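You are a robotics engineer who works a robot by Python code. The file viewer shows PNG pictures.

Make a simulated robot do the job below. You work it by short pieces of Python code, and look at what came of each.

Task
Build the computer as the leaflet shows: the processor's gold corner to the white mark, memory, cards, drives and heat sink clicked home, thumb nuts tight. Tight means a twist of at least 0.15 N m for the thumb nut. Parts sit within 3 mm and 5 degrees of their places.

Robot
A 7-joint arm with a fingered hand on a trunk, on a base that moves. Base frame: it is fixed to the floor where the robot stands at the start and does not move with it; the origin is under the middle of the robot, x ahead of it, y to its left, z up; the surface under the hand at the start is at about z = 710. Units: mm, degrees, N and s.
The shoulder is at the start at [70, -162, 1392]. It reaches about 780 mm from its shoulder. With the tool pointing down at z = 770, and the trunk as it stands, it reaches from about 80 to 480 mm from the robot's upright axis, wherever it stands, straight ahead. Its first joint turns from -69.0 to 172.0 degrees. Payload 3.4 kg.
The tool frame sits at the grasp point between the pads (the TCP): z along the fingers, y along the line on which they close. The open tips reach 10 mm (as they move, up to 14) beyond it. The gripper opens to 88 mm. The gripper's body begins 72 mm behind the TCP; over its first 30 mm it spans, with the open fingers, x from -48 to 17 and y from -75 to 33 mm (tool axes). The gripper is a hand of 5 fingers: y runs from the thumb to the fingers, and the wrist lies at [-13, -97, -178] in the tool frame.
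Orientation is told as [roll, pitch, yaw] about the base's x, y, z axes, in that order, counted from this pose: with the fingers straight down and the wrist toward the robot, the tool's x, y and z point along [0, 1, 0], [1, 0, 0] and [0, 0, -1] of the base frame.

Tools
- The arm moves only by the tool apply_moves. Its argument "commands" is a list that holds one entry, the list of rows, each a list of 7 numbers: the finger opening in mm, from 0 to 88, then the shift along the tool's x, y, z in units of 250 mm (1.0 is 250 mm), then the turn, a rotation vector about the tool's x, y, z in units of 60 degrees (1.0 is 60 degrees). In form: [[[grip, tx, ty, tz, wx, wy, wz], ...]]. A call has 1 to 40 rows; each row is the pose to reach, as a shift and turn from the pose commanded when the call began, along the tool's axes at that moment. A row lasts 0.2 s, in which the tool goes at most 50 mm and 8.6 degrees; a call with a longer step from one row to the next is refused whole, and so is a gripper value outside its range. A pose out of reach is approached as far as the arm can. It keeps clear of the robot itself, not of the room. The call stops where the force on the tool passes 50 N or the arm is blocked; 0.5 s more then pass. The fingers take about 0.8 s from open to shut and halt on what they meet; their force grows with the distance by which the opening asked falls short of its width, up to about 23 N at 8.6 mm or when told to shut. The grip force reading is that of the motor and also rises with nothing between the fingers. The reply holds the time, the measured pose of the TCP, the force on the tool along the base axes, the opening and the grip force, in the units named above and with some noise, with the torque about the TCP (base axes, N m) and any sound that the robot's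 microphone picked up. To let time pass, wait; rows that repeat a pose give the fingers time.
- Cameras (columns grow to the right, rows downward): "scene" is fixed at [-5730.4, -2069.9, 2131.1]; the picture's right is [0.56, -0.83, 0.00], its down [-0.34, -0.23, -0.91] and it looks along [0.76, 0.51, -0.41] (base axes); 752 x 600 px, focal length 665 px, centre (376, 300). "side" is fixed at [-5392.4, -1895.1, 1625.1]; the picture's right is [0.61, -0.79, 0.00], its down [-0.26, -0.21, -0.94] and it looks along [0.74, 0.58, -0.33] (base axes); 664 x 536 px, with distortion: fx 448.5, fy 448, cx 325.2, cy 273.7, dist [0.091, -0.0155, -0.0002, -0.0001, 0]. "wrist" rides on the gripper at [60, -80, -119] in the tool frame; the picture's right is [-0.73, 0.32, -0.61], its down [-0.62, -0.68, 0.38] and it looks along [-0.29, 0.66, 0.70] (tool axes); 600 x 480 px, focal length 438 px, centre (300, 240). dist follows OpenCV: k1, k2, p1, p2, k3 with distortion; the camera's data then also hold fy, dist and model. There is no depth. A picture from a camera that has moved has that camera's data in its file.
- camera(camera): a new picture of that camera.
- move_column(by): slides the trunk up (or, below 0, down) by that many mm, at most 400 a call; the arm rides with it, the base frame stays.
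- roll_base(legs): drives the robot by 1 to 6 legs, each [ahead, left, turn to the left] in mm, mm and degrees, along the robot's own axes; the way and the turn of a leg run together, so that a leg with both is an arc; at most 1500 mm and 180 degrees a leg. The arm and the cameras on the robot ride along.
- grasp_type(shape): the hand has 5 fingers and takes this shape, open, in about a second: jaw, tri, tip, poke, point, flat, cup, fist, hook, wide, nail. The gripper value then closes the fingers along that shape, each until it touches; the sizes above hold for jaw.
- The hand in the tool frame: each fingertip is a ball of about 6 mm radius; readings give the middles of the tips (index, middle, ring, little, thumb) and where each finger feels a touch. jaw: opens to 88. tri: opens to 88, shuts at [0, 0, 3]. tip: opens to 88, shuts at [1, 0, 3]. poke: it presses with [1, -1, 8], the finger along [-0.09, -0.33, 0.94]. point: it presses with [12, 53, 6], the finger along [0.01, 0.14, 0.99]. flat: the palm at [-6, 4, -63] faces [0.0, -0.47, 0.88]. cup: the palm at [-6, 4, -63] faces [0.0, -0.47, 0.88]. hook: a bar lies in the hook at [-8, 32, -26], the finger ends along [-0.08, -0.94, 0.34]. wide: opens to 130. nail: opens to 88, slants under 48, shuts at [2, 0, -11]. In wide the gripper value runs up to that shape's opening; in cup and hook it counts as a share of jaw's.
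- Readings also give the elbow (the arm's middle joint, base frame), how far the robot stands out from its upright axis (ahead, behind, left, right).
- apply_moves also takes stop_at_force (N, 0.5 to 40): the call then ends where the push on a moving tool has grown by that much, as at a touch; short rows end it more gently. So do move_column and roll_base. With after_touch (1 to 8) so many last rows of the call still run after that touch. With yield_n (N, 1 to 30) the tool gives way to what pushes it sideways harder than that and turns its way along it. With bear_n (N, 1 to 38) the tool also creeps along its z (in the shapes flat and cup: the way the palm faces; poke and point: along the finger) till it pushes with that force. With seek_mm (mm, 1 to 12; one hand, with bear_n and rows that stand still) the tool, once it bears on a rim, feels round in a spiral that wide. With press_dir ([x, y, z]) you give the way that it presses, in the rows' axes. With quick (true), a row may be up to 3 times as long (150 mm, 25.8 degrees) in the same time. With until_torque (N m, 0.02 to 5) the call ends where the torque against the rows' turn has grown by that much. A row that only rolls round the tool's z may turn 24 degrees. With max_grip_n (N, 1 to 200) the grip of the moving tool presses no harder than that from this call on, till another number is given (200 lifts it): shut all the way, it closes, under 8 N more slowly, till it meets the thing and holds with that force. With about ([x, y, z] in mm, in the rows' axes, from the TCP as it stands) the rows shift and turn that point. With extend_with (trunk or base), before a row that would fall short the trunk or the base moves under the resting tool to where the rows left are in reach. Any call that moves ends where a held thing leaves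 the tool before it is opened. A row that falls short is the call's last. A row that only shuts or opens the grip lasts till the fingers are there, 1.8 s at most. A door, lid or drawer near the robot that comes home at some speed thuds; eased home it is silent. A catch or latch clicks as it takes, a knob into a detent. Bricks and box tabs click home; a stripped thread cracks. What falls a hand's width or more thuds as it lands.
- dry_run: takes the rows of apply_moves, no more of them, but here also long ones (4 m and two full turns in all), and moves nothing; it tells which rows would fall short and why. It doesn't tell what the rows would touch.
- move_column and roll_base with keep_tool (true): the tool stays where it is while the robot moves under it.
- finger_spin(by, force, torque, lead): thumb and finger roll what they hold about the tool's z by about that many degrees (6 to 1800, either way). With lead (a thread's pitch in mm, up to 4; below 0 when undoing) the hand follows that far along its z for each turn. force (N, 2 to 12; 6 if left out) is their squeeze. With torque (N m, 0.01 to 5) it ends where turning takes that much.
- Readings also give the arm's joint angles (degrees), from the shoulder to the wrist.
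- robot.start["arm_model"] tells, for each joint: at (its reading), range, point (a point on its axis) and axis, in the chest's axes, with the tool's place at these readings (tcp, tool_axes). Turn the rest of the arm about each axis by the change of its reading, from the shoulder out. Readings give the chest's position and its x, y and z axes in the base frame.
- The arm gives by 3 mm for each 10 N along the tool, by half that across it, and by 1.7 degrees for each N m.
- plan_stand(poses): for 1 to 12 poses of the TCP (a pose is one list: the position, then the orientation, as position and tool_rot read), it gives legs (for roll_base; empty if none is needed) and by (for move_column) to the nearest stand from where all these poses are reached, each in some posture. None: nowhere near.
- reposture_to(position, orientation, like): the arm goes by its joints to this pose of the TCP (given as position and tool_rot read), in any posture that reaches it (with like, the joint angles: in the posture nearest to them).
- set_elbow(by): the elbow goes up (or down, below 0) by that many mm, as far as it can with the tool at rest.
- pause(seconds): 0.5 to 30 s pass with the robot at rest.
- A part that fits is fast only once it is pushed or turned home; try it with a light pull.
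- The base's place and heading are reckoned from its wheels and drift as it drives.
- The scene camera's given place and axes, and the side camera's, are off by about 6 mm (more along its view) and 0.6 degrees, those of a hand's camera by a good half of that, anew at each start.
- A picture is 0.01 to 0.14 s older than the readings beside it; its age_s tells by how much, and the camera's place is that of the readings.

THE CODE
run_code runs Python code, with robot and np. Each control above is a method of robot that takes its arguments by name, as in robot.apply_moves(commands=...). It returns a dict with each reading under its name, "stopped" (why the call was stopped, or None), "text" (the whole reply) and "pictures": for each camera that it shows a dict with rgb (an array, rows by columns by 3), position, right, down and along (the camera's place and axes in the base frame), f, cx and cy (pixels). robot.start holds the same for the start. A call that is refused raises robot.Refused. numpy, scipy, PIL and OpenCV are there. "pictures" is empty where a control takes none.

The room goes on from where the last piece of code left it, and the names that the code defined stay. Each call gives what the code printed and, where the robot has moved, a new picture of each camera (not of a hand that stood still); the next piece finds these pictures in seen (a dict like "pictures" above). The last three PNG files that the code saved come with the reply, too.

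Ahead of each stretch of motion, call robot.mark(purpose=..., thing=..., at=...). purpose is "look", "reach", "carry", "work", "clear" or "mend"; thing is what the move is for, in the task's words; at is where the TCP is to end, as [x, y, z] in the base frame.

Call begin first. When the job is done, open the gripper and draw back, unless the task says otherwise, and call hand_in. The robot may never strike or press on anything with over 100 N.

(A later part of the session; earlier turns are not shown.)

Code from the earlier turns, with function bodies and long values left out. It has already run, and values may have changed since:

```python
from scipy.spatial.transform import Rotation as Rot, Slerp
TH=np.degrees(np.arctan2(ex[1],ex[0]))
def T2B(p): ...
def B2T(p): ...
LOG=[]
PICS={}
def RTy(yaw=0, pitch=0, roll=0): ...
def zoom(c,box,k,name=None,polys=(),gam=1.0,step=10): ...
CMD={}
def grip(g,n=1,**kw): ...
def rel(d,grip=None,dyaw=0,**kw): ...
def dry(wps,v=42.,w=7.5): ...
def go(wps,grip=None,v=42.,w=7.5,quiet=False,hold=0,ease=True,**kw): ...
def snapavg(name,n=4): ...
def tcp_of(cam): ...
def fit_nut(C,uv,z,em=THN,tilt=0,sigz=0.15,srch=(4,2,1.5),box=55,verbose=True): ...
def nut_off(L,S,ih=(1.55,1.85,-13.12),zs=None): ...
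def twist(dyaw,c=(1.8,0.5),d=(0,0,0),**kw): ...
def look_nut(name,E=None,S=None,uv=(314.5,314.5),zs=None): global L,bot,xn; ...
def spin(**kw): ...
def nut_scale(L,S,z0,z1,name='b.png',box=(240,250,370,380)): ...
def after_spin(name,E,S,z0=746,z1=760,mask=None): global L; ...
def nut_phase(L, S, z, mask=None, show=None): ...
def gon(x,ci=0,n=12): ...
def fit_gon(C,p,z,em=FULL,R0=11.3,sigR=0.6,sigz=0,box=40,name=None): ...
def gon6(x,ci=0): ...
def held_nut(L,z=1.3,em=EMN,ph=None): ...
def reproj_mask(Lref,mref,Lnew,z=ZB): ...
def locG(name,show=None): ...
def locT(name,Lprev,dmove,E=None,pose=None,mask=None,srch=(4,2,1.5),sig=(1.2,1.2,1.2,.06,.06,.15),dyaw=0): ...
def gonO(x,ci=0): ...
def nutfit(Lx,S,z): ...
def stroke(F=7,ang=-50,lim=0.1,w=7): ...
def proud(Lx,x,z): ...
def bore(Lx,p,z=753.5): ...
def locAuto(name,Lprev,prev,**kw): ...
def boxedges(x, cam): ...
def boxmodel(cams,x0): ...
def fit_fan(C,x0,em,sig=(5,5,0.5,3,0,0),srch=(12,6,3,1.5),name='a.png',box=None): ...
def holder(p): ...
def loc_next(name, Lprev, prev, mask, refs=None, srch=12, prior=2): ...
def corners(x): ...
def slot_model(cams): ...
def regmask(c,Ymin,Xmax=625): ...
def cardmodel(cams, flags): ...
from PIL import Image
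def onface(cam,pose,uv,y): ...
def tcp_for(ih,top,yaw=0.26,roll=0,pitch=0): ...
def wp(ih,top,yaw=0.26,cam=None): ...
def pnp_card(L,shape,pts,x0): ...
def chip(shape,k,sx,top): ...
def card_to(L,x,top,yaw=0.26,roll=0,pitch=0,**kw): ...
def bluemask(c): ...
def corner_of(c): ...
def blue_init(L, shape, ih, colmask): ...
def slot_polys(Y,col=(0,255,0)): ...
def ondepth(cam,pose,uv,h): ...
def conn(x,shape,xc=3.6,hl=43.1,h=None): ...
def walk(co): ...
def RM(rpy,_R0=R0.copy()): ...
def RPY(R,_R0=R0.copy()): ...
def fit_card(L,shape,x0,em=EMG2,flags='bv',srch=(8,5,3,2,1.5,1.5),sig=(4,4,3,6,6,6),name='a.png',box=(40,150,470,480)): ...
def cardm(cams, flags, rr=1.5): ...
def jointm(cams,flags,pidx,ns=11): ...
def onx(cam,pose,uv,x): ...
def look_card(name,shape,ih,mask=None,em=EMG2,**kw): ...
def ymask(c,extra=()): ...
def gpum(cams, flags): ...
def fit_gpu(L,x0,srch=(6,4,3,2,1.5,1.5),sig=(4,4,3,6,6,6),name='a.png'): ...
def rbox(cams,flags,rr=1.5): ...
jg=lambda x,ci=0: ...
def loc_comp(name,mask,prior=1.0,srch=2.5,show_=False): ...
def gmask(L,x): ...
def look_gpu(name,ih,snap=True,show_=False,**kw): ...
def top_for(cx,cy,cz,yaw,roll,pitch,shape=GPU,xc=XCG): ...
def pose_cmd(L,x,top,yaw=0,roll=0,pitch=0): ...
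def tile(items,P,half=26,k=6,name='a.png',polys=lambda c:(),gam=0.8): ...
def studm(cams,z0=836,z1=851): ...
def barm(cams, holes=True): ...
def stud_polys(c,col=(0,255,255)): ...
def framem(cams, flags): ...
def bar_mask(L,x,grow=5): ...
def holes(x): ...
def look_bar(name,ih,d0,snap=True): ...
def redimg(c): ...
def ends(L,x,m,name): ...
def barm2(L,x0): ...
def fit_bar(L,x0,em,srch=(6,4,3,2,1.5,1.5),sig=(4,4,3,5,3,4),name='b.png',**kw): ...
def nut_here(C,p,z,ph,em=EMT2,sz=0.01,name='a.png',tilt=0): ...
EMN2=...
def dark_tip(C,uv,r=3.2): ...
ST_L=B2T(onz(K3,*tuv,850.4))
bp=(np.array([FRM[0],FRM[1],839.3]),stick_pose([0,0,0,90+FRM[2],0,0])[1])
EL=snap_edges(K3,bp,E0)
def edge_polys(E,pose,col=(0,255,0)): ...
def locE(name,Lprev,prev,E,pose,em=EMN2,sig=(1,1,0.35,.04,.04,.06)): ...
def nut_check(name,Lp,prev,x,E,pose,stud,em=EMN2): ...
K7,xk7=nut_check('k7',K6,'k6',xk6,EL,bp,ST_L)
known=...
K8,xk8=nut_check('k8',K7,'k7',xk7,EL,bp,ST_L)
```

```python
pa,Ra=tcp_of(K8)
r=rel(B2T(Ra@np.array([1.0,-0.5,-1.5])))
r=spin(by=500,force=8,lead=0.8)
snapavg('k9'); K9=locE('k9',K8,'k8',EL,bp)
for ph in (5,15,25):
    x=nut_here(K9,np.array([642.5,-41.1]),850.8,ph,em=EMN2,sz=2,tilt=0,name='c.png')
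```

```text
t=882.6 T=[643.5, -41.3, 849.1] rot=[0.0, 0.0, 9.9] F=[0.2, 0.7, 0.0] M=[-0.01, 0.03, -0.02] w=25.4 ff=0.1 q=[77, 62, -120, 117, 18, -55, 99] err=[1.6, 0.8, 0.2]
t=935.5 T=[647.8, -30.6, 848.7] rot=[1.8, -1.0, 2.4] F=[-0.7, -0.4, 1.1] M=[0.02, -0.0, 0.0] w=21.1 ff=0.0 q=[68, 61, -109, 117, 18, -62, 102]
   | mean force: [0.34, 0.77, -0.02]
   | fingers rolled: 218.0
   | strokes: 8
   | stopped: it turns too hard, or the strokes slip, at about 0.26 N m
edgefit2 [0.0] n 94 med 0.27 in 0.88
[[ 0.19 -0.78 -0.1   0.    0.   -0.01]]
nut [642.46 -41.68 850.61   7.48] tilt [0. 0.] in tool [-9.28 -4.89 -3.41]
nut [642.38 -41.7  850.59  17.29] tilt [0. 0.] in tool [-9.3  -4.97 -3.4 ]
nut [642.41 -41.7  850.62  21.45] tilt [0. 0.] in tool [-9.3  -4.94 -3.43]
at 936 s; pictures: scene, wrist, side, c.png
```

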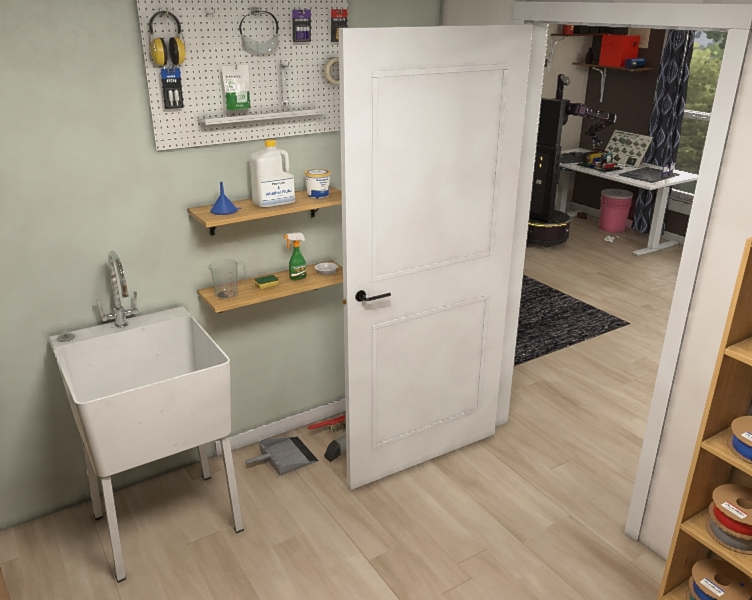

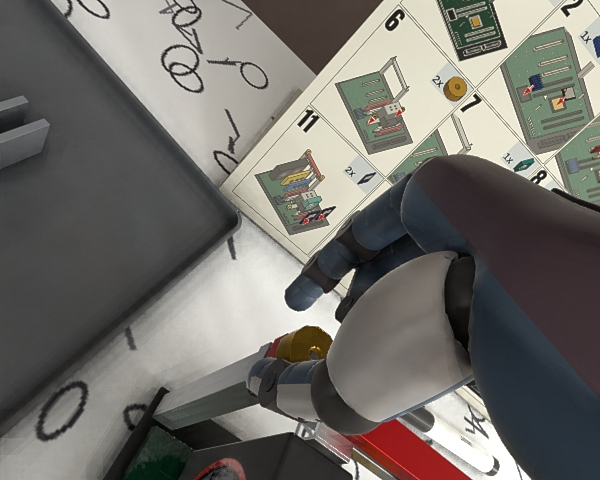

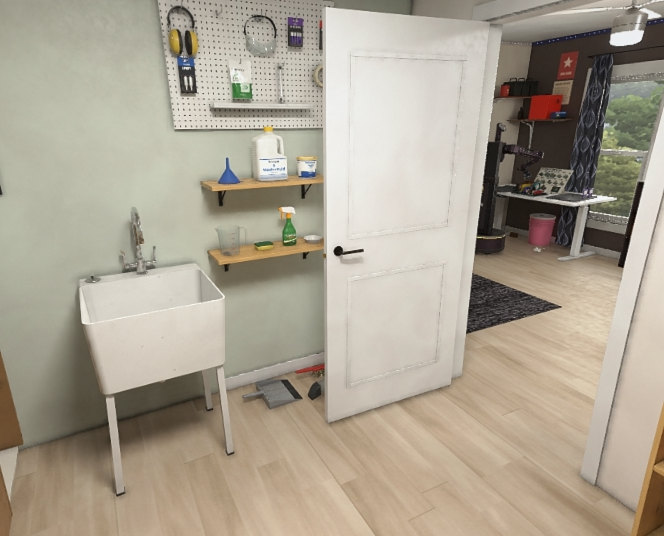

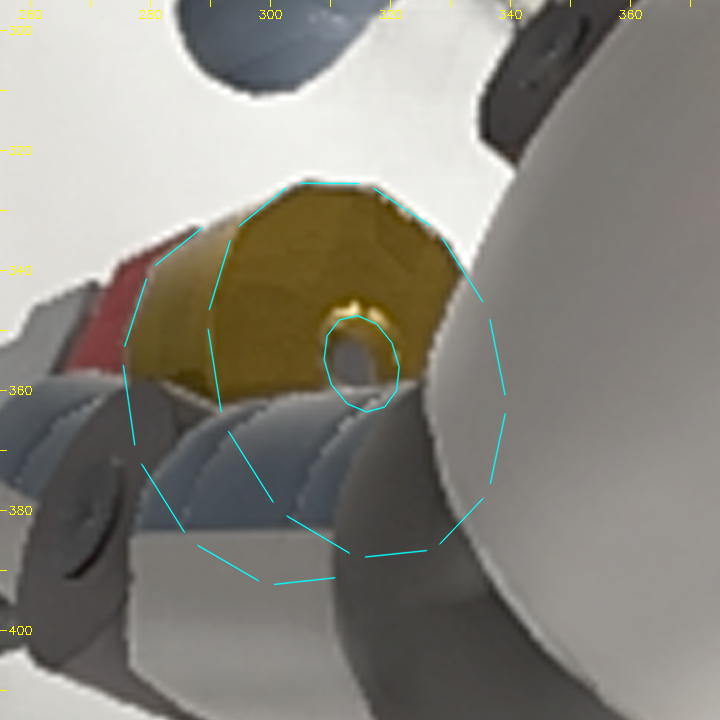

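```python
for e in LOG:
    if 'position' in e and (380<e['time_s']<480 or 555<e['time_s']<690):
        t=e.get('text','')
        print(e['time_s'],B2T(e['position']).round(1),(RPY(RM(e['tool_rot']))-[0,0,TH]).round(1),'F',B2T(e['wrist_force']).round(1),'M',B2T(e['wrist_torque']).round(2),e['width'],e['finger_force'],e.get('shape'),[l[:130] for l in t.split('\n') if not l.startswith(known)])
print(r['text'])
```

```text
[[1.4, 10.3, 2.8], -, -, -, [0.3, -10.0, 2.3]]']
567.1 [ 611.5 -244.6  751.9] [ 0.1 -0.1 65.2] F [-1.3  2.2  1.1] M [ 0.04 -0.    0.02] 11.9 22.7 tip ['touch: [[1.2, 8.8, 2.0], -, -, -, [-5.1, -9.6, 1.1]]']
568.3 [ 612.4 -245.1  751.4] [ 0.   0.  65.2] F [-0.3  0.3  1. ] M [0.01 0.03 0.  ] 27.6 0.1 tip ['mean force: [-0.6, 0.96, 0.32]']
570.2 [ 612.  -244.8  751.4] [  0.    0.  110.2] F [-0.5  0.3 -0.7] M [-0.04 -0.01 -0.02] 28.2 0.0 tip []
570.8 [ 612.5 -244.6  750.9] [ -0.    0.1 110.2] F [ 0.3 -0.5 -0.4] M [-0.02  0.01  0.  ] 28.2 0.1 tip []
572.2 [ 613.6 -242.5  753.2] [ -0.1   0.1 110.1] F [0.2 0.1 7.5] M [-0.09 -0.05 -0.01] 4.6 22.3 tip ['mean force: [-0.08, 0.02, 2.85]', 'touch: [[0.9, 8.6, 3.8], -, -, -, [-1.1, -12.5, 2.5]]']
574.4 [ 607.  -237.   747.1] [ 0.3 -0.4 70.5] F [ 2.7  6.8 -3.3] M [ 0.   -0.01  0.01] 0.1 23.1 tip ['touch: [[0.6, -7.0, -2.4], -, -, -, -]', 'stopped in row 6: the held thing left the tool; the commanded pose is now the measured one']
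576.4 [ 604.7 -241.2  747. ] [ 0.6  0.  70.7] F [ 1.3 -0.7 -0.1] M [ 0.04 -0.05  0.04] 1.2 3.7 tip ['touch: [[1.1, -3.4, 1.2], -, -, -, [-0.9, 4.8, -9.9]]', "stopped in row 5: the force on the tool changed by as much as was asked; the commanded pose now lies on the row's line, as far alo"]
583.8 [ 603.3 -237.4  752.8] [ 0.8  0.2 70.7] F [-0.1  0.6  0. ] M [-0.04  0.06  0.  ] 29.6 0.0 tip ['mean force: [1.36, 0.73, 0.34]', 'touch: [-, -, -, -, [15.6, -29.9, -53.8]]']
585.7 [ 612.7 -244.5  753. ] [  0.1   0.1 110.3] F [-0.3  0.4 -0.4] M [ 0.   -0.01  0.02] 29.5 0.0 tip []
586.4 [ 612.1 -244.7  750.7] [  0.1   0.1 106.7] F [ 0.3 -1.9 -0.7] M [0. 0. 0.] 24.5 0.1 tip []
587.5 [ 612.6 -245.6  750.2] [  0.1   0.  106.7] F [0.5 0.1 0. ] M [-0.02 -0.04  0.03] 16.1 15.1 tip ['mean force: [-0.23, -0.43, 0.3]', 'touch: [[0.5, 9.1, 2.6], -, -, -, [-0.4, -10.6, 1.8]]']
589.2 [ 612.6 -244.4  750.7] [-0.1  0.  76.5] F [ 0.1 -0.8  0.1] M [ 0.03 -0.01  0.04] 15.4 14.7 tip ['touch: [[0.9, 9.1, 1.9], -, -, -, [-0.4, -11.9, 2.0]]']
590.7 [ 613.  -243.8  748.4] [-0.1 -0.1 76.8] F [-0.2 -0.5  0.2] M [-0.01 -0.04 -0.01] 24.4 0.0 tip ['mean force: [-0.21, -0.34, 0.61]']
592.1 [ 613.  -244.3  748.2] [ -0.2  -0.2 104.3] F [ 0.4 -0.4  0. ] M [0.03 0.03 0.  ] 24.5 0.1 tip []
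630.3 [ 612.7 -243.9  758.2] [  0.6  -2.1 151.7] F [3.7 1.8 1.6] M [ 0.01  0.17 -0.12] 31.5 0.1 tip ['mean force: [1.03, -0.42, 1.17]', 'fingers rolled: 95.0', 'strokes: 3', 'stopped: the twist at the wrist rose to the torque asked for']
632.8 [ 612.  -246.1  752.4] [ -0.2   0.1 110.1] F [-0.2  0.6 -0.7] M [-0.02 -0.01  0.02] 24.8 0.1 tip []
633.4 [ 612.1 -245.8  751.3] [ -0.1   0.  106.3] F [-0.4  0.2 -0.8] M [ 0.02 -0.01  0.03] 24.9 0.1 tip []
634.7 [ 609.1 -246.8  751.8] [  0.    0.  106.3] F [-5.3 -1.4  1.3] M [-0.02  0.05 -0.01] 12.3 11.7 tip ['mean force: [-2.29, -0.26, 1.23]', 'touch: [[1.3, 6.9, 2.4], -, -, -, [1.7, -11.5, 1.4]]']
636.8 [ 610.8 -244.   751.6] [  0.    0.  106.2] F [-0.2 -0.7  0.1] M [ 0.03  0.   -0.05] 27.3 0.1 tip ['mean force: [-5.03, 0.34, -0.28]']
637.5 [ 610.9 -244.   749.5] [ -0.3   0.3 106.3] F [-0.6  0.3  0.3] M [ 0.02  0.04 -0.03] 27.3 0.0 tip []
638.0 [ 613.5 -242.4  750.4] [ -0.2   0.3 106.3] F [-0.3 -0.3  0. ] M [-0.    0.01  0.01] 27.3 0.0 tip []
639.1 [ 616.6 -240.4  753. ] [ -0.5  -0.  106.2] F [4.  4.5 8.6] M [ 0.15  0.06 -0.02] 7.9 6.8 tip ['mean force: [2.25, 0.39, 2.98]']
641.8 [ 618.7 -240.2  753.6] [ -0.4   0.  106.2] F [-0.2 -0.2  0.6] M [-0.   -0.02  0.  ] 25.6 0.1 tip ['mean force: [0.59, 0.07, -0.47]']
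642.8 [ 609.4 -246.8  746.4] [  0.1   0.1 113.5] F [0.4 0.2 0.2] M [-0.01  0.01 -0.03] 25.5 0.1 tip []
643.6 [ 613.6 -244.4  749.9] [  0.1   0.2 113.4] F [-1.  -0.1 -0.1] M [-0.01 -0.01  0.  ] 25.0 0.1 tip []
644.9 [ 615.8 -242.2  751.9] [ -0.1   0.1 113.2] F [3.6 2.9 2.4] M [-0.22  0.11  0.02] 13.4 3.2 tip ['mean force: [3.27, 0.38, 3.4]', 'touch: [[1.8, 7.0, 1.2], -, -, -, [-1.4, -11.3, 3.1]]']
647.5 [ 614.2 -244.4  750.6] [-0.2  0.1 68.5] F [0.7 3.  9.7] M [0.08 0.02 0.02] 12.0 0.8 tip []
648.9 [ 613.2 -243.7  749.4] [-0.2  0.2 68.6] F [0.6 0.7 0.5] M [-0.02 -0.01  0.04] 24.2 0.0 tip ['mean force: [0.22, 0.77, 3.05]']
650.5 [ 614.3 -243.6  752.1] [ -0.    0.1 113.1] F [ 0.5 -0.2 -1. ] M [0.01 0.03 0.01] 24.2 0.0 tip []
651.0 [ 614.1 -243.8  751.9] [  0.1   0.2 113.1] F [ 0.6 -0.1  0.7] M [ 0.04 -0.02  0.02] 24.2 0.1 tip ['mean force: [-0.18, 0.11, 0.03]']
651.5 [ 614.1 -243.9  752. ] [  0.1   0.3 113. ] F [-0.1  0.2  0.2] M [-0.01  0.07  0.  ] 24.2 0.1 tip ['mean force: [0.07, 0.22, -0.38]']
652.0 [ 614.1 -243.9  751.9] [  0.1   0.3 113. ] F [-0.5 -0.4 -0.3] M [ 0.02 -0.02  0.  ] 24.2 0.1 tip ['mean force: [0.24, -0.07, 0.17]']
652.5 [ 613.  -244.4  751.2] [  0.1   0.3 113. ] F [-0.6 -0.3  0.8] M [-0.02 -0.01  0.  ] 24.2 0.0 tip []
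665.7 [ 613.4 -244.2  751.3] [  0.2   0.2 113.3] F [-0.4  0.  -0.3] M [ 0.   -0.01  0.  ] 23.8 0.1 tip ['mean force: [0.34, -0.95, 0.07]', 'fingers rolled: 168.0', 'strokes: 5', 'stopped: it turns too hard, or the strokes slip, at about 0.40 N m']
666.6 [ 614.3 -245.7  751.2] [  0.1   0.4 104.3] F [ 0.2 -0.1  0.1] M [0.01 0.   0.02] 23.4 0.1 tip []
667.7 [ 613.7 -245.5  750.7] [  0.2   0.3 104.4] F [-1.3 -0.9 -0.1] M [ 0.01  0.01 -0.01] 16.9 4.3 tip ['mean force: [-0.5, -0.06, -0.11]', 'touch: [[-0.8, 10.6, 2.4], -, -, -, [-1.2, -11.9, 2.3]]']
668.2 [ 614.1 -245.5  750.9] [  0.2   0.3 104.4] F [-1.2 -0.6 -0.2] M [-0.03 -0.    0.03] 16.4 3.3 tip ['mean force: [-0.88, -0.33, 0.38]', 'touch: [[0.5, 10.6, 3.8], -, -, -, [-0.1, -12.2, 2.9]]']
668.7 [ 614.1 -245.5  750.9] [  0.3   0.2 104.3] F [-0.5 -1.4  0.1] M [ 0.02  0.01 -0.01] 16.2 2.8 tip ['mean force: [-0.85, -0.51, -0.15]', 'touch: [[0.0, 10.2, 3.3], -, -, -, [0.3, -11.0, 3.2]]']
669.2 [ 614.  -245.6  750.9] [  0.3   0.2 104.3] F [-0.7 -0.6  0.3] M [ 0.03  0.01 -0.02] 16.2 3.2 tip ['mean force: [-0.7, 0.17, -0.37]', 'touch: [[-0.5, 9.3, 4.9], -, -, -, [0.4, -12.6, 3.9]]']
670.7 [ 614.6 -245.3  750.8] [ 0.   0.3 84.3] F [ 0.3 -1.1  1.3] M [ 0.02 -0.    0.  ] 15.9 4.4 tip ['touch: [[0.6, 8.8, 2.2], -, -, -, [-1.9, -11.1, 3.0]]']
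671.4 [ 614.7 -245.4  750.7] [ 0.1  0.2 84.3] F [ 0.7 -0.   0.4] M [-0.01 -0.01  0.02] 14.9 9.4 tip ['mean force: [0.42, -1.12, 0.17]', 'touch: [[-0.1, 9.4, 3.6], -, -, -, [-1.6, -11.0, 1.1]]']
672.7 [ 614.2 -245.6  751.2] [ 0.  -0.1 58.6] F [0.5 2.2 1. ] M [-0.03  0.01 -0.04] 13.1 15.7 tip ['touch: [[3.9, 8.9, 3.3], -, -, -, [-3.1, -9.6, 1.8]]']
674.0 [ 612.3 -246.1  751.6] [ 0.   0.1 58.6] F [-0.1  0.1  0.3] M [0.01 0.   0.03] 26.1 0.0 tip ['mean force: [0.04, 0.86, 0.65]']
675.9 [ 614.1 -243.3  752.9] [  0.1   0.4 104.2] F [ 0.2 -0.  -0.3] M [-0.01  0.02  0.  ] 26.1 0.0 tip []
683.2 [ 614.3 -242.7  753. ] [  0.    0.3 104.1] F [-0.4  0.6  0.5] M [-0.01 -0.    0.01] 25.1 0.0 tip ['mean force: [0.62, -1.11, 0.12]', 'fingers rolled: 49.0', 'strokes: 2', 'stopped: it turns too hard, or the strokes slip, at about 0.43 N m']
685.2 [ 677.1 -174.6  896.1] [  0.1   0.2 101.1] F [-0.9 -0.3  0.2] M [ 0.01  0.   -0.01] 70.1 0.0 tip []
686.1 [ 677.  -174.6  895.9] [  0.1   0.2 101.1] F [ 0.1  0.6 -0.5] M [ 0.   -0.03  0.02] 79.6 0.0 tri []
689.5 [ 658.8 -693.4  896.1] [ 0.1  0.2 91.6] F [0.3 0.3 0. ] M [ 0.    0.   -0.02] 81.9 0.1 tri []
time_s: 935.5
position: [582.0, -286.1, 848.7]
tool_rot: [1.8, -1.0, -21.1]
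wrist_force: [-0.8, -0.1, 1.1]
mean force: [0.34, 0.77, -0.02]
wrist_torque: [0.02, -0.01, 0.0]
width: 21.1
finger_force: 0.0
shape: tip
fingertips: [[-0.4, 16.7, 2.7], [-7.5, -3.2, -38.6], [-21.0, -5.6, -45.6], [-30.4, -7.0, -52.3], [0.2, -19.3, 3.0]]
joint angles: [68.4, 60.7, -108.9, 116.8, 17.7, -61.9, 101.9]
elbow: [344.1, -445.7, 1156.3]
trunk travel left (down, up): [-716.0, 224.0]
robot x, y, heading: [158.5, -9.4, -5.5]
stands out: [486.0, 261.0, 261.0, 490.0]
chest position: [158.6, -11.9, 1230.5]
chest axes: [[0.9952, -0.0981, -0.0005], [0.0981, 0.9952, 0.002], [0.0003, -0.002, 1.0]]
fingers rolled: 218.0
strokes: 8
stopped: it turns too hard, or the strokes slip, at about 0.26 N m
at 936 s; pictures: none, as the robot has not moved
```

```python
for e in LOG:
    if 'position' in e and (380<e['time_s']<475):
        t=e.get('text','')
        print(e['time_s'],B2T(e['position']).round(1),(RPY(RM(e['tool_rot']))-[0,0,TH]).round(1),'F',B2T(e['wrist_force']).round(1),'M',B2T(e['wrist_torque']).round(2),e['width'],e['finger_force'],e.get('shape'),[l[:110] for l in t.split('\n') if not l.startswith(known) and not l.startswith('mean')])
```

```text
386.1 [ 462.5 -248.6  750.8] [  0.3   0.3 -77.2] F [0.1 1.1 0.6] M [0.01 0.01 0.02] 26.6 0.0 tip ['fingers rolled: 369.0', 'strokes: 11', 'stopped: the twist at the wrist rose to the torque asked for']
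387.6 [ 462.9 -248.7  750.8] [  0.3   0.1 -77.1] F [ 2.2  0.4 -0.1] M [-0.01  0.03  0.  ] 18.0 8.0 tip ['touch: [[-1.3, 9.6, 3.0], -, -, -, [-0.4, -12.0, 2.3]]']
390.1 [ 462.5 -249.4  750.1] [   0.3    0.2 -105. ] F [-0.1 -2.3  0.2] M [ 0.01 -0.03  0.12] 16.8 18.0 tip ['touch: [[-0.3, 9.8, 2.6], -, -, -, [-2.0, -10.8, 2.4]]']
390.7 [ 461.8 -248.6  750.1] [   0.3    0.2 -105. ] F [-2.6 -1.7  0.9] M [-0.06  0.01  0.03] 16.8 17.7 tip ['touch: [[2.1, 9.6, 3.3], -, -, -, [-2.2, -10.6, 0.7]]']
392.0 [ 461.7 -248.6  749.9] [   0.3    0.2 -105.1] F [0.4 0.2 0.1] M [ 0.01  0.   -0.01] 27.4 0.0 tip []
393.2 [ 462.  -249.2  749.8] [  0.1   0.3 -84.3] F [0.2 0.5 0.8] M [-0.    0.01  0.01] 27.7 0.0 tip []
412.1 [ 461.4 -248.4  751.9] [  0.2   0.2 -84.4] F [ 0.4 -0.2  0.8] M [ 0.01  0.01 -0.02] 25.4 0.1 tip ['fingers rolled: 180.0', 'strokes: 8']
446.9 [ 461.2 -247.7  749.9] [  0.2   0.2 -84.4] F [0.1 0.3 0.2] M [-0.   -0.02 -0.02] 23.2 0.1 tip ['fingers rolled: 403.0', 'strokes: 16']
448.2 [ 461.2 -249.8  751. ] [  0.2  -0.1 -69.1] F [-0.9  0.   0. ] M [-0.02  0.01 -0.01] 26.2 0.0 tip []
450.3 [ 460.1 -249.2  750.8] [  0.2  -0.1 -69.2] F [-0.1 -0.8  0.7] M [-0.06  0.02  0.02] 13.6 23.7 tip ['touch: [[1.3, 8.7, 3.0], -, -, -, [-0.3, -10.8, 2.0]]']
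452.1 [ 462.  -250.1  750. ] [   0.5    0.1 -105.8] F [ 1.1 -1.8 -0.6] M [-0.04 -0.03  0.25] 11.9 22.8 tip ['touch: [[0.6, 9.1, 2.8], -, -, -, [-7.3, -12.2, 1.6]]', 'stopped in row 6: the torque grew by the amount asked; the commanded pose is now the measured one']
453.4 [ 461.7 -249.9  751.9] [   0.4    0.3 -106.1] F [-0.4 -0.6  0.4] M [0.01 0.   0.01] 32.7 0.0 tip []
454.6 [ 451.  -248.6  811.5] [ -0.1   0.1 -92.3] F [ 0.4 -0.8 -1. ] M [ 0.06  0.01 -0.01] 32.7 0.1 tip []
458.0 [ 237.  -377.8  811.4] [  0.    0.1 194.9] F [-0.5 -1.2  0.1] M [ 0.04  0.02 -0.01] 32.7 0.1 tip []
462.2 [434.4 246.4 889.8] [-0.1 -0.1 80. ] F [0.4 0.4 0.1] M [-0.01  0.01  0.01] 32.7 0.1 tip []
464.0 [433.4 246.7 789.8] [-0.1 -0.1 80. ] F [-0.4  0.6 -0.5] M [-0.    0.01  0.  ] 32.7 0.1 tip []
465.2 [429.2 244.5 739.6] [  0.3   0.1 100.3] F [ 1.3 -0.3 -0.5] M [0. 0. 0.] 33.9 0.1 tip []
466.4 [429.2 243.5 726.7] [  0.3   0.1 100.3] F [ 0.2  0.6 -0.2] M [ 0.01 -0.02  0.01] 33.9 0.1 tip []
467.9 [429.3 243.4 726.6] [  0.3   0.1 100.3] F [-0.6 -0.2 -0.1] M [-0.01  0.02 -0.02] 17.6 7.0 tip ['touch: [[-0.3, 9.7, 2.8], -, -, -, [-0.2, -10.9, 2.2]]']
469.0 [428.5 244.7 754.5] [  0.3   0.  100.3] F [-0.1 -0.  -0.7] M [0.   0.02 0.01] 16.2 6.4 tip ['touch: [[0.5, 10.1, 2.1], -, -, -, [-0.2, -11.4, 2.0]]']
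473.5 [ 611.3 -250.   872.1] [  0.3   0.2 108.1] F [-0.3  1.   0.4] M [ 0.   -0.01  0.05] 16.4 6.8 tip ['touch: [[0.8, 9.9, 3.4], -, -, -, [0.9, -10.7, 2.3]]']
474.9 [ 614.2 -243.5  786.8] [ -0.3  -0.1 108. ] F [ 0.7 -0.1 -0.1] M [0.01 0.02 0.01] 16.4 7.2 tip ['touch: [[1.0, 9.9, 3.3], -, -, -, [0.7, -11.4, 1.8]]']
at 936 s; pictures: none, as the robot has not moved
```

```python
pa,Ra=tcp_of(K9); print(B2T(pa),RPY(Ra)-[0,0,TH], RPY(CMD['R'])-[0,0,TH])
nutL=np.array([642.42,-41.68,850.6])
for yw in (34,19,4,-20,-35):
    p=T2B(nutL)-RTy(yw)@np.array([0.6,-0.7,-1.5]); print(yw,end=' '); dry([(p,RTy(yw))])
print([ (j['range']) for j in robot.start['arm_model']['joints']] if 'joints' in robot.start['arm_model'] else robot.start['arm_model'])
```

```text
[647.05894361 -32.12044979 847.57757075] [ 1.82427369 -1.00709323  2.11026435] [ 1.8        -1.          2.36907422]
34 every row is in reach

19 every row is in reach

4 every row is in reach

-20 every row is in reach

-35 every row is in reach

{'at': [-8.42, 95.23, -48.9, 86.95, 33.7, 7.96, 59.97], 'range': [[-66.0, 170.0], [-23.0, 147.0], [-147.0, 147.0], [2.0, 144.0], [-164.0, 164.0], [-81.0, 81.0], [-172.0, 172.0]], 'point': [[70.2, -91.3, 0.2], [70.2, -157.8, 0.4], [71.4, -250.1, 9.0], [89.7, -467.4, 5.2], [134.4, -506.0, -60.4], [230.3, -528.0, -208.1], [263.4, -528.3, -252.1]], 'axis': [[0.0, -1.0, 0.0027], [-0.9892, 0.0004, 0.1465], [0.0134, -0.9956, 0.0929], [0.8414, 0.0614, 0.537], [0.5402, -0.1239, -0.8323], [0.6914, -0.4985, 0.523], [0.6015, -0.004, -0.7989]], 'slides': [False, False, False, False, False, False, False], 'tcp': [327.1, -516.3, -386.1], 'tool_axes': [[0.0005, 1.0, -0.0046], [1.0, -0.0005, -0.0004], [-0.0005, -0.0046, -1.0]]}
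at 936 s; pictures: scene, wrist, side
```

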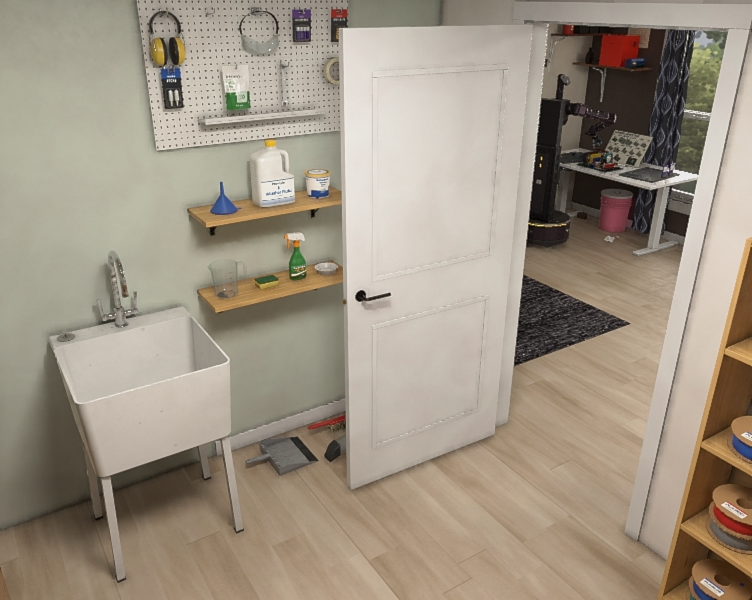

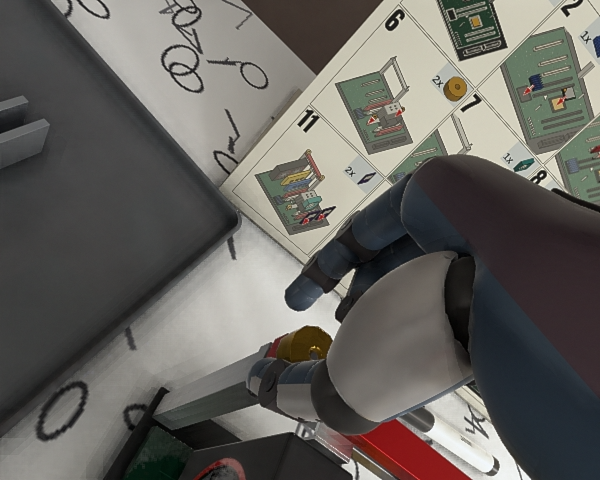

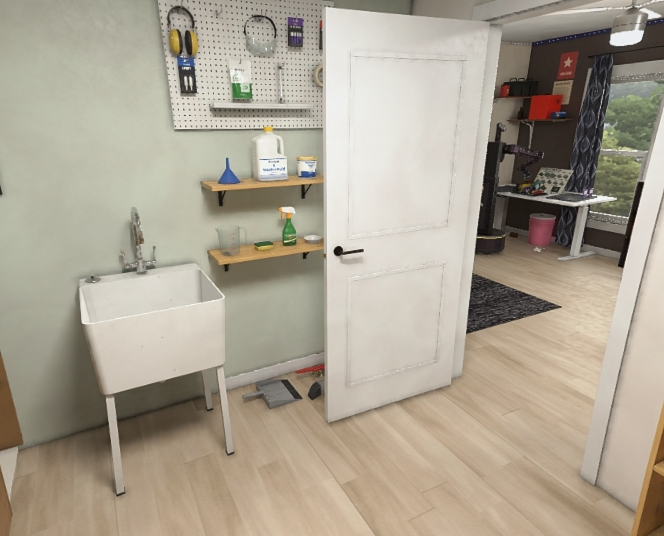

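```python
R_=RTy(33); p=T2B(nutL)-R_@np.array([0.6,-0.7,-1.6])
robot.mark(purpose='work',thing='thumb nut',at=[float(v) for v in p])
Rt=R_@Ra.T@CMD['R']; pt=CMD['p']+p-pa
pm=CMD['p']+0.35*(pt-CMD['p'])+CMD['R']@np.array([0,-1.5,0])
r=go([(pm,Rot.from_euler('z',8,degrees=True).as_matrix()@CMD['R'],32),(pt,Rt,30)],v=10,w=6,hold=1)
snapavg('k10'); K10=locE('k10',K9,'k9',EL,bp)
for ph in (5,15,25):
    x=nut_here(K10,nutL[:2],850.6,ph,em=EMN2,sz=0.3,tilt=0,name='c.png')
```

```text
t=937.4 T=[642.9, -42.0, 849.9] rot=[-0.2, -0.2, 33.6] F=[0.1, -0.2, -0.4] M=[0.02, -0.01, 0.02] w=28.3 ff=0.1 q=[78, 67, -119, 113, 22, -34, 72] err=[-1.1, -1.7, -0.2]
edgefit2 [0.0] n 153 med 0.5 in 0.65
[[-0.07 -1.17 -0.23 -0.    0.01 -0.01]]
nut [642.47 -43.23 850.69   8.85] tilt [0. 0.] in tool [ 0.99 -1.07 -1.01]
nut [642.56 -43.25 850.66  15.65] tilt [0. 0.] in tool [ 0.93 -1.   -0.97]
nut [642.54 -43.27 850.67  18.58] tilt [0. 0.] in tool [ 0.92 -1.03 -0.99]
at 937 s; pictures: scene, wrist, side, c.png
```

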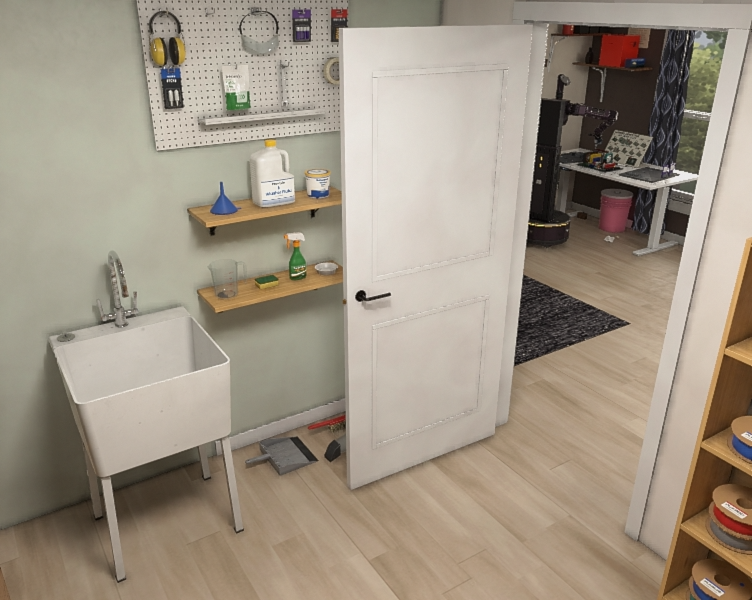

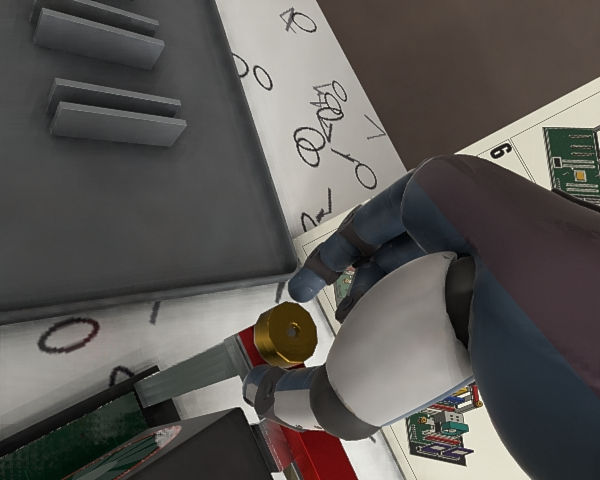

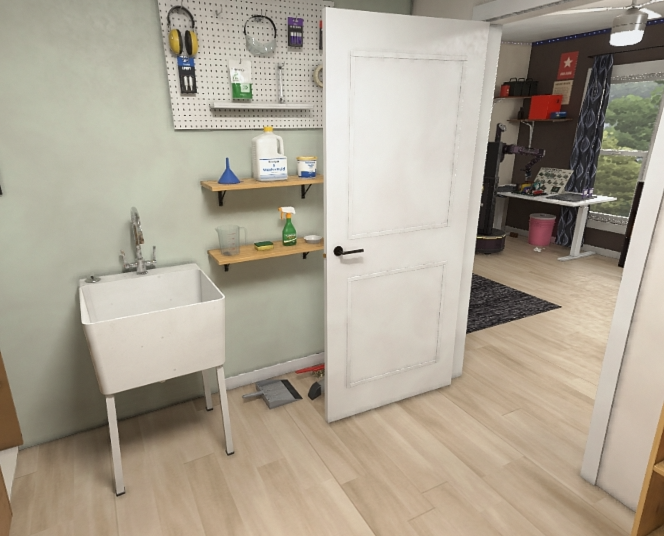

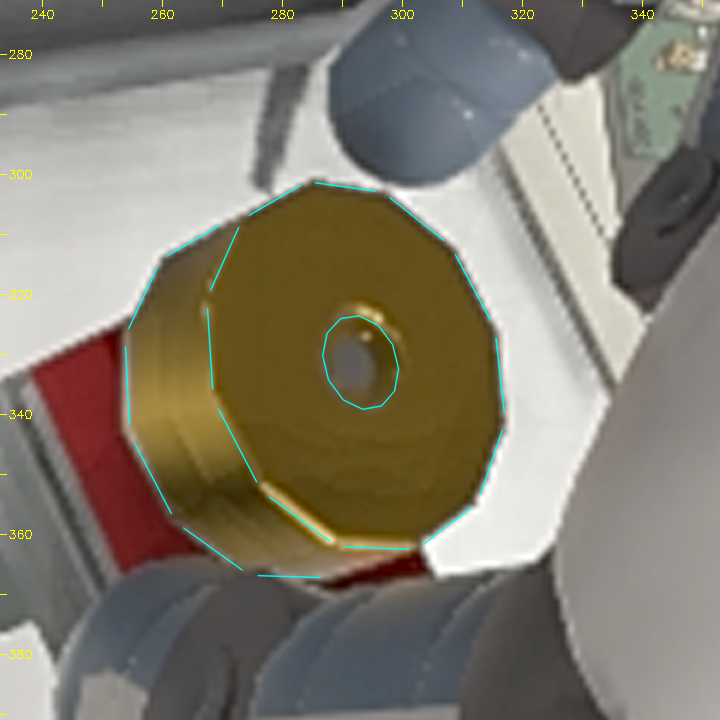

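```python
r=grip(0,max_grip_n=20)
r=twist(-45,c=(0.9,-1.0),w=4,ease=False,until_torque=0.2)
snapavg('k11'); K11=locE('k11',K10,'k10',EL,bp)
for ph in (5,15,25):
    x=nut_here(K11,nutL[:2],850.6,ph,em=EMN2,sz=0.3,tilt=0,name='c.png')
```

```text
t=938.7 T=[643.2, -41.8, 849.4] rot=[-0.1, -0.2, 33.5] F=[1.1, 1.0, 0.3] M=[-0.03, -0.0, 0.0] w=14.7 ff=19.7 q=[78, 67, -119, 113, 22, -34, 72]
   | mean force: [0.39, 0.25, 0.3]
   | touch: [[-0.2, 9.5, 3.6], -, -, -, [-0.3, -12.0, 1.7]]
t=942.2 T=[643.0, -41.5, 849.4] rot=[-0.2, -0.1, 2.1] F=[0.5, 0.0, 1.6] M=[0.03, -0.01, 0.19] w=13.5 ff=19.8 q=[69, 62, -109, 118, 19, -64, 100] err=[0.0, 0.0, 0.0]
   | touch: [[-0.7, 9.3, 2.5], -, -, -, [-0.7, -12.4, 2.4]]
   | stopped in row 10: the torque grew by the amount asked; the commanded pose is now the measured one
edgefit2 [0.0] n 68 med 0.25 in 0.97
[[ 0.17 -0.89  0.09 -0.   -0.   -0.01]]
nut [642.62 -44.22 850.64   1.25] tilt [0. 0.] in tool [ 0.65 -1.04 -1.27]
nut [642.67 -43.83 850.71  14.18] tilt [0. 0.] in tool [ 1.04 -0.98 -1.34]
nut [642.6  -44.24 850.64  28.56] tilt [0. 0.] in tool [ 0.63 -1.06 -1.27]
at 942 s; pictures: scene, wrist, side, c.png
```

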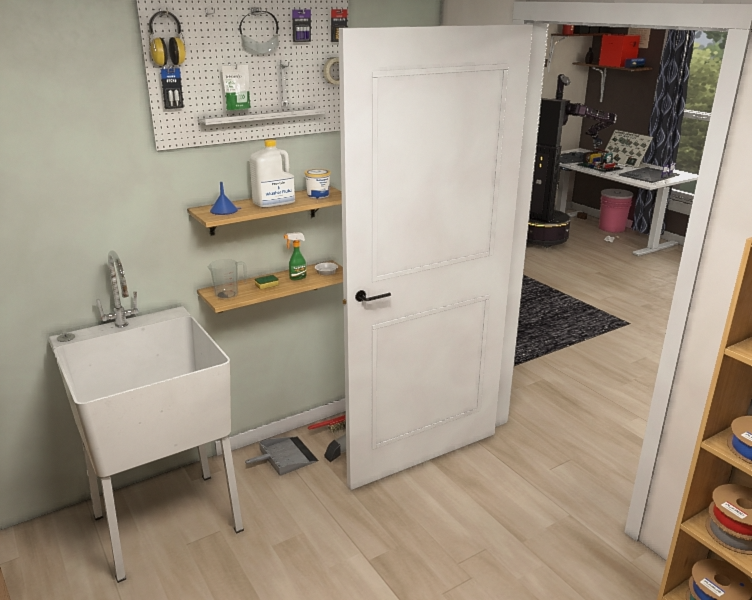

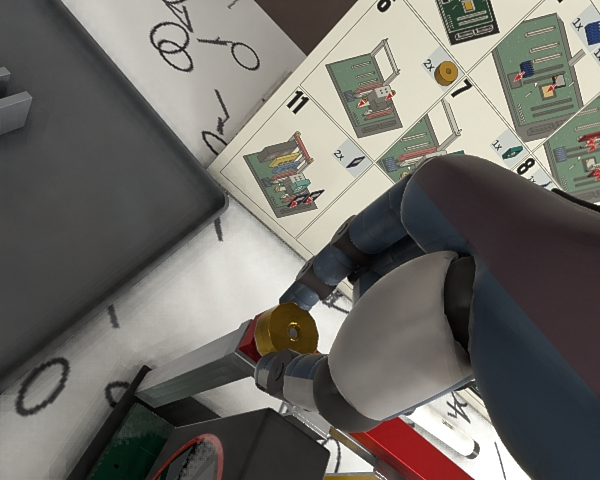

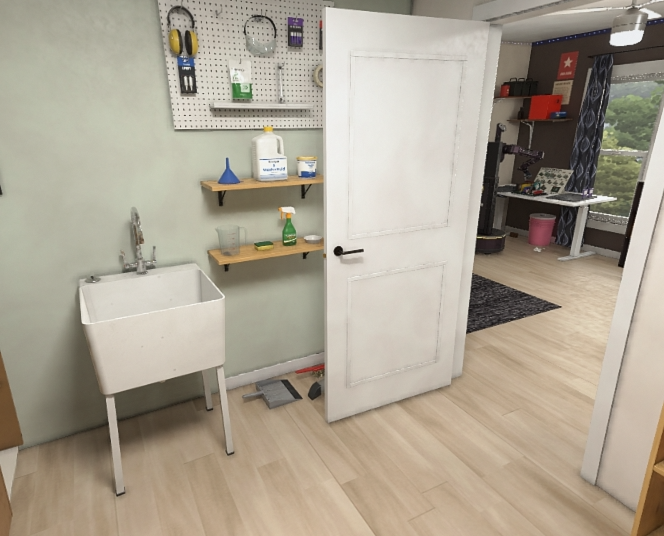

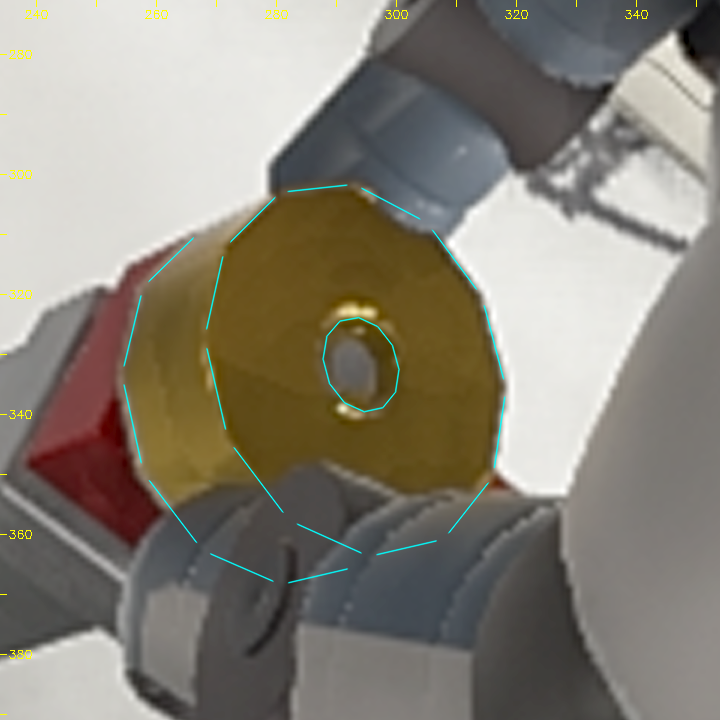

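```python
import linecache
ks=[k for k,v in linecache.cache.items() if len(v)==4 and k.startswith('<')]
print(len(ks),ks[-3:])
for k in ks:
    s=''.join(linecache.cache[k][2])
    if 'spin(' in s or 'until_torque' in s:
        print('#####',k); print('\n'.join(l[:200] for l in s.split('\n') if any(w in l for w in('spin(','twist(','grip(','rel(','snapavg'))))
```

```text
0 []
at 942 s; pictures: none, as the robot has not moved
```

```python
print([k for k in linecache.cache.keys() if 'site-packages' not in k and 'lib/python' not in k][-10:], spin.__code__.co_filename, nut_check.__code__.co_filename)
print(list(PICS.keys()))
```

```text
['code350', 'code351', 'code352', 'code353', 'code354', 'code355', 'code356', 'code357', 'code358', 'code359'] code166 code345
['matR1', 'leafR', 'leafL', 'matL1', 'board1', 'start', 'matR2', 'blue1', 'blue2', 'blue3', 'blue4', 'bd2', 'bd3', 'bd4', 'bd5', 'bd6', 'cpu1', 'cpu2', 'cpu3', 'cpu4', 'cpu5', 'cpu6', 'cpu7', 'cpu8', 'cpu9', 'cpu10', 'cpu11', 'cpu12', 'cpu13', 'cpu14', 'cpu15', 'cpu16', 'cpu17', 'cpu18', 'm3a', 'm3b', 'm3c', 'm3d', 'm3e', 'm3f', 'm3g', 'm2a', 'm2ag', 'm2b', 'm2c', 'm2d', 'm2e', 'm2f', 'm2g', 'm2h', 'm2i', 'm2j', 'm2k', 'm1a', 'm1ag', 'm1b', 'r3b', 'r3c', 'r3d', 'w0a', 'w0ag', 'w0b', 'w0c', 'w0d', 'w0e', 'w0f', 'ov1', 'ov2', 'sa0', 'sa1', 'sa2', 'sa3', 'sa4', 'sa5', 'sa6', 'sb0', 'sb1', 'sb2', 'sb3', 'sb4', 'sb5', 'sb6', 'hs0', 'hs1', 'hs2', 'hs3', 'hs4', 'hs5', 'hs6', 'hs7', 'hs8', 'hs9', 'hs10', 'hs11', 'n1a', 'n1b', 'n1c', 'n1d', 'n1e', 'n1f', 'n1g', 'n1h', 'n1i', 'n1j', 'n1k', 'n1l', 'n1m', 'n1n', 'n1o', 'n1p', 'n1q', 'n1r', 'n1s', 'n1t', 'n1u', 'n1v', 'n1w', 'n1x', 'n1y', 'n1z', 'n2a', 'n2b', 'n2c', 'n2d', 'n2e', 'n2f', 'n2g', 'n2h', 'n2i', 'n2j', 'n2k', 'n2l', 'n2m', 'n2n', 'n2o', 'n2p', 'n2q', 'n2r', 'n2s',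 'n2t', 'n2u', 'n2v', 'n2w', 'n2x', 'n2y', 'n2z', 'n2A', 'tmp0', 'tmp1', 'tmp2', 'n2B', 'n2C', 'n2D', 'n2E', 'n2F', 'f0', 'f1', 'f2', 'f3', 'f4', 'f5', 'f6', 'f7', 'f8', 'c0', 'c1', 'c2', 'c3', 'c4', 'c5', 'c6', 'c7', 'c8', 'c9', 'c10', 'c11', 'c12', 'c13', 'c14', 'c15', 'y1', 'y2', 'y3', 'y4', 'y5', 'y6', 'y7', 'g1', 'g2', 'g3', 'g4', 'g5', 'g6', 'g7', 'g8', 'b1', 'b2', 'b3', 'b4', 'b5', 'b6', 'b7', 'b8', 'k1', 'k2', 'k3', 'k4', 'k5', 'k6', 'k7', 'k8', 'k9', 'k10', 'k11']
at 942 s; pictures: none, as the robot has not moved
```

```python
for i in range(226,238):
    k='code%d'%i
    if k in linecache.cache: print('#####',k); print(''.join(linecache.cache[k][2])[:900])
ims=[zoom(PICS[k],(235,275,345,385),4,gam=0.65) for k in ('tmp2','n2B','n2C','n2D','n2E','n2F')]
Image.fromarray(np.vstack([np.hstack(ims[:3]),np.hstack(ims[3:])])).save('a.png')
for k in ('tmp2','n2B','n2C','n2D','n2E','n2F'): print(k,B2T(PICS[k]['tcp']).round(1),np.array(PICS[k]['rot'])-[0,0,TH])
```

```text
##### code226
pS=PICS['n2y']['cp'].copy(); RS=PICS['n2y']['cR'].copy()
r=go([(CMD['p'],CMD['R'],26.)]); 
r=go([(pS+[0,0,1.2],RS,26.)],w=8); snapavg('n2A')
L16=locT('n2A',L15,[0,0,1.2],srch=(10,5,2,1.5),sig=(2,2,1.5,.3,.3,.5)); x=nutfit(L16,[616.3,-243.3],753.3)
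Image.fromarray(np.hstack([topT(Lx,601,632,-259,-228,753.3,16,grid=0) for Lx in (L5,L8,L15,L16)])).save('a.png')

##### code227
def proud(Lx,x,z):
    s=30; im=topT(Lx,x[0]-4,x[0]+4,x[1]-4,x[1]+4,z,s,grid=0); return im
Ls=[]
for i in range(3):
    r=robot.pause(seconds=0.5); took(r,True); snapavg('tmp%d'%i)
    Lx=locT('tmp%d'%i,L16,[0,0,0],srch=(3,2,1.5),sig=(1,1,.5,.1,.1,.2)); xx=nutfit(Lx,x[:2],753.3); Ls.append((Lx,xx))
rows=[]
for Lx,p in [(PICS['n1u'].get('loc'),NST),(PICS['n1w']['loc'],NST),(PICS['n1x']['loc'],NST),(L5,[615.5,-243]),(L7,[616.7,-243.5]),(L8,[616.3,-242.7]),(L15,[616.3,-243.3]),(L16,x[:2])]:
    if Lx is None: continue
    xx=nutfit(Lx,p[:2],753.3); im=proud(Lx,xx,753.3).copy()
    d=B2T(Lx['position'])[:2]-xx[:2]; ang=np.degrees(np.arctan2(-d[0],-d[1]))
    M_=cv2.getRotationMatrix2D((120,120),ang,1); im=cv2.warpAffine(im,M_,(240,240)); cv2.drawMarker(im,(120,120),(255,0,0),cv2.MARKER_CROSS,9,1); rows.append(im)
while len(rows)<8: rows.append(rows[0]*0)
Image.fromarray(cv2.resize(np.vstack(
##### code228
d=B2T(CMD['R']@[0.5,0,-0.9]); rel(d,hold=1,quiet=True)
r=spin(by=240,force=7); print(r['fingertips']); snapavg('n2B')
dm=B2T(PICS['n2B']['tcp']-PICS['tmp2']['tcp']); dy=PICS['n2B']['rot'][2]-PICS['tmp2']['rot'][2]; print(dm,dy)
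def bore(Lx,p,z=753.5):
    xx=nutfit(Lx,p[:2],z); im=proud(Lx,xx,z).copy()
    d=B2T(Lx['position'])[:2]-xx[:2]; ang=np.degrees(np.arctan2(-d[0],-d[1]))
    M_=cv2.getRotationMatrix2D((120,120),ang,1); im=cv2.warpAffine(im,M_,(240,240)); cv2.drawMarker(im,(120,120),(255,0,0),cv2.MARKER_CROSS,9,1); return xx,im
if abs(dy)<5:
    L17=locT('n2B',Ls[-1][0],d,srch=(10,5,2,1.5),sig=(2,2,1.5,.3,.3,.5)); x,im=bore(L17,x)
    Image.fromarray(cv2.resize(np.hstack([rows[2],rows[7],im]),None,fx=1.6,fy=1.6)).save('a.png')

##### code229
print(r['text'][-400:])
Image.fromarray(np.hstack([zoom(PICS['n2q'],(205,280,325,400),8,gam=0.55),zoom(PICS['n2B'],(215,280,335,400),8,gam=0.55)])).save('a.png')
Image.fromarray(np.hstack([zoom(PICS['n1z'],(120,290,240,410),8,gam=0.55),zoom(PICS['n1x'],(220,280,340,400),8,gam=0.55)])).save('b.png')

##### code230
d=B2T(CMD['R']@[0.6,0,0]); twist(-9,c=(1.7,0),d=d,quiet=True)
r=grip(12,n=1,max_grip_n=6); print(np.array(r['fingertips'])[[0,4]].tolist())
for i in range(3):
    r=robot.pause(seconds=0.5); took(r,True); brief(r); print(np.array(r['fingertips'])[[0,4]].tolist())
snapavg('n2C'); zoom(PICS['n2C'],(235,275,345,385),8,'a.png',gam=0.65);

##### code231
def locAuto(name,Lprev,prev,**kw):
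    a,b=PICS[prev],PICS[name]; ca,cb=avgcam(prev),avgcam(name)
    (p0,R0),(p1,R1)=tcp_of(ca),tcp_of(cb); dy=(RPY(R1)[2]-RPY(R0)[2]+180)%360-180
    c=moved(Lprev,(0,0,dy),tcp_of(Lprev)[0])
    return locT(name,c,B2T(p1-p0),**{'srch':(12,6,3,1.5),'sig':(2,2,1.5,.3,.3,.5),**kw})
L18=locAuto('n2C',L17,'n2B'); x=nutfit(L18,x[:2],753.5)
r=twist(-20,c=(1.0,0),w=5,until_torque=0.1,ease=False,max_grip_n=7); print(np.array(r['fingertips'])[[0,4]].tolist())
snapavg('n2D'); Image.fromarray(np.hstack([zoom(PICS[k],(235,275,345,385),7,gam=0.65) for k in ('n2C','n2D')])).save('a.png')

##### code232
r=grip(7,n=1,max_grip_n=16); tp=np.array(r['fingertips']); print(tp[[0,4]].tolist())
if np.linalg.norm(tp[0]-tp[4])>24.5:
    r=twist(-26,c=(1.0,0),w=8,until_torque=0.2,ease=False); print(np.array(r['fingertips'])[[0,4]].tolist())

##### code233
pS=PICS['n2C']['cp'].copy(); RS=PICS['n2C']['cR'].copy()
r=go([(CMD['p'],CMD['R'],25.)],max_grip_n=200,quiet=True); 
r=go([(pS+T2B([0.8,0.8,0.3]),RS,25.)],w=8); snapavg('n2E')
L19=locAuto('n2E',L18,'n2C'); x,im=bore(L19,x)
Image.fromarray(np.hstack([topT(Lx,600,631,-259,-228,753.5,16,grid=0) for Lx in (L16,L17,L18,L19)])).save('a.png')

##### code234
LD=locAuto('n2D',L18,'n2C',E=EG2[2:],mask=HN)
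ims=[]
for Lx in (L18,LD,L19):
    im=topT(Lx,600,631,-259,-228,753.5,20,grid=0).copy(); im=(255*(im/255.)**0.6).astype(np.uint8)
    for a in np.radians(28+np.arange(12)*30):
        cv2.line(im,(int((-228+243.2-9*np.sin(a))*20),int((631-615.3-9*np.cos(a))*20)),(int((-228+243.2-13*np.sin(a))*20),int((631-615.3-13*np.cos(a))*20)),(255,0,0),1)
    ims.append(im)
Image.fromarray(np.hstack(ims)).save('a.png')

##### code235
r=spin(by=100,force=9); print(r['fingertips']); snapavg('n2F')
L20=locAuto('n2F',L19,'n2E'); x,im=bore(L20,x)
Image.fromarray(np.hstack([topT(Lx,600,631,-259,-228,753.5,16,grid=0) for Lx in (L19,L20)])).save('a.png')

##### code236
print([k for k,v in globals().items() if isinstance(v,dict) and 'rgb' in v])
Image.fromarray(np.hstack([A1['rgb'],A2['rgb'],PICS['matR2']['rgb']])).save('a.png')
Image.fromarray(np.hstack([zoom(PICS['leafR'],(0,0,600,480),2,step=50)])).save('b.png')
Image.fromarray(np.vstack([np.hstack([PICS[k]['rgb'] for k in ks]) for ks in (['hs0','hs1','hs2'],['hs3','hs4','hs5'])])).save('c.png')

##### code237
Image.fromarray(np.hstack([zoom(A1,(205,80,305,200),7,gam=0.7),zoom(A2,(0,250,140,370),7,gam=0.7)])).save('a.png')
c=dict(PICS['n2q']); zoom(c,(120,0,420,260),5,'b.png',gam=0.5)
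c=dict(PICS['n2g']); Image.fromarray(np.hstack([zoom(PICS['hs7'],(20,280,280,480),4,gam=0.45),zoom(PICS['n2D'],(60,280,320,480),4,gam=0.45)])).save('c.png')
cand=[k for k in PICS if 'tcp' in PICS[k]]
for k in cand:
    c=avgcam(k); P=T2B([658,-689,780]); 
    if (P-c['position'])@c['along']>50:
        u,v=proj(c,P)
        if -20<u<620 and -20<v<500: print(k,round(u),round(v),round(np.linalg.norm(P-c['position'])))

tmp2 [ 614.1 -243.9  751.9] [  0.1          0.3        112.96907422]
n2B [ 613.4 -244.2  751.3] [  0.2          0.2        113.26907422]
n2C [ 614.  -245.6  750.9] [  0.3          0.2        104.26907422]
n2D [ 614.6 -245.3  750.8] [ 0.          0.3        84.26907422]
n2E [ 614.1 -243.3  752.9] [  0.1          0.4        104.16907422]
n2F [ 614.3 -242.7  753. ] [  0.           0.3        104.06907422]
at 942 s; pictures: a.png
```

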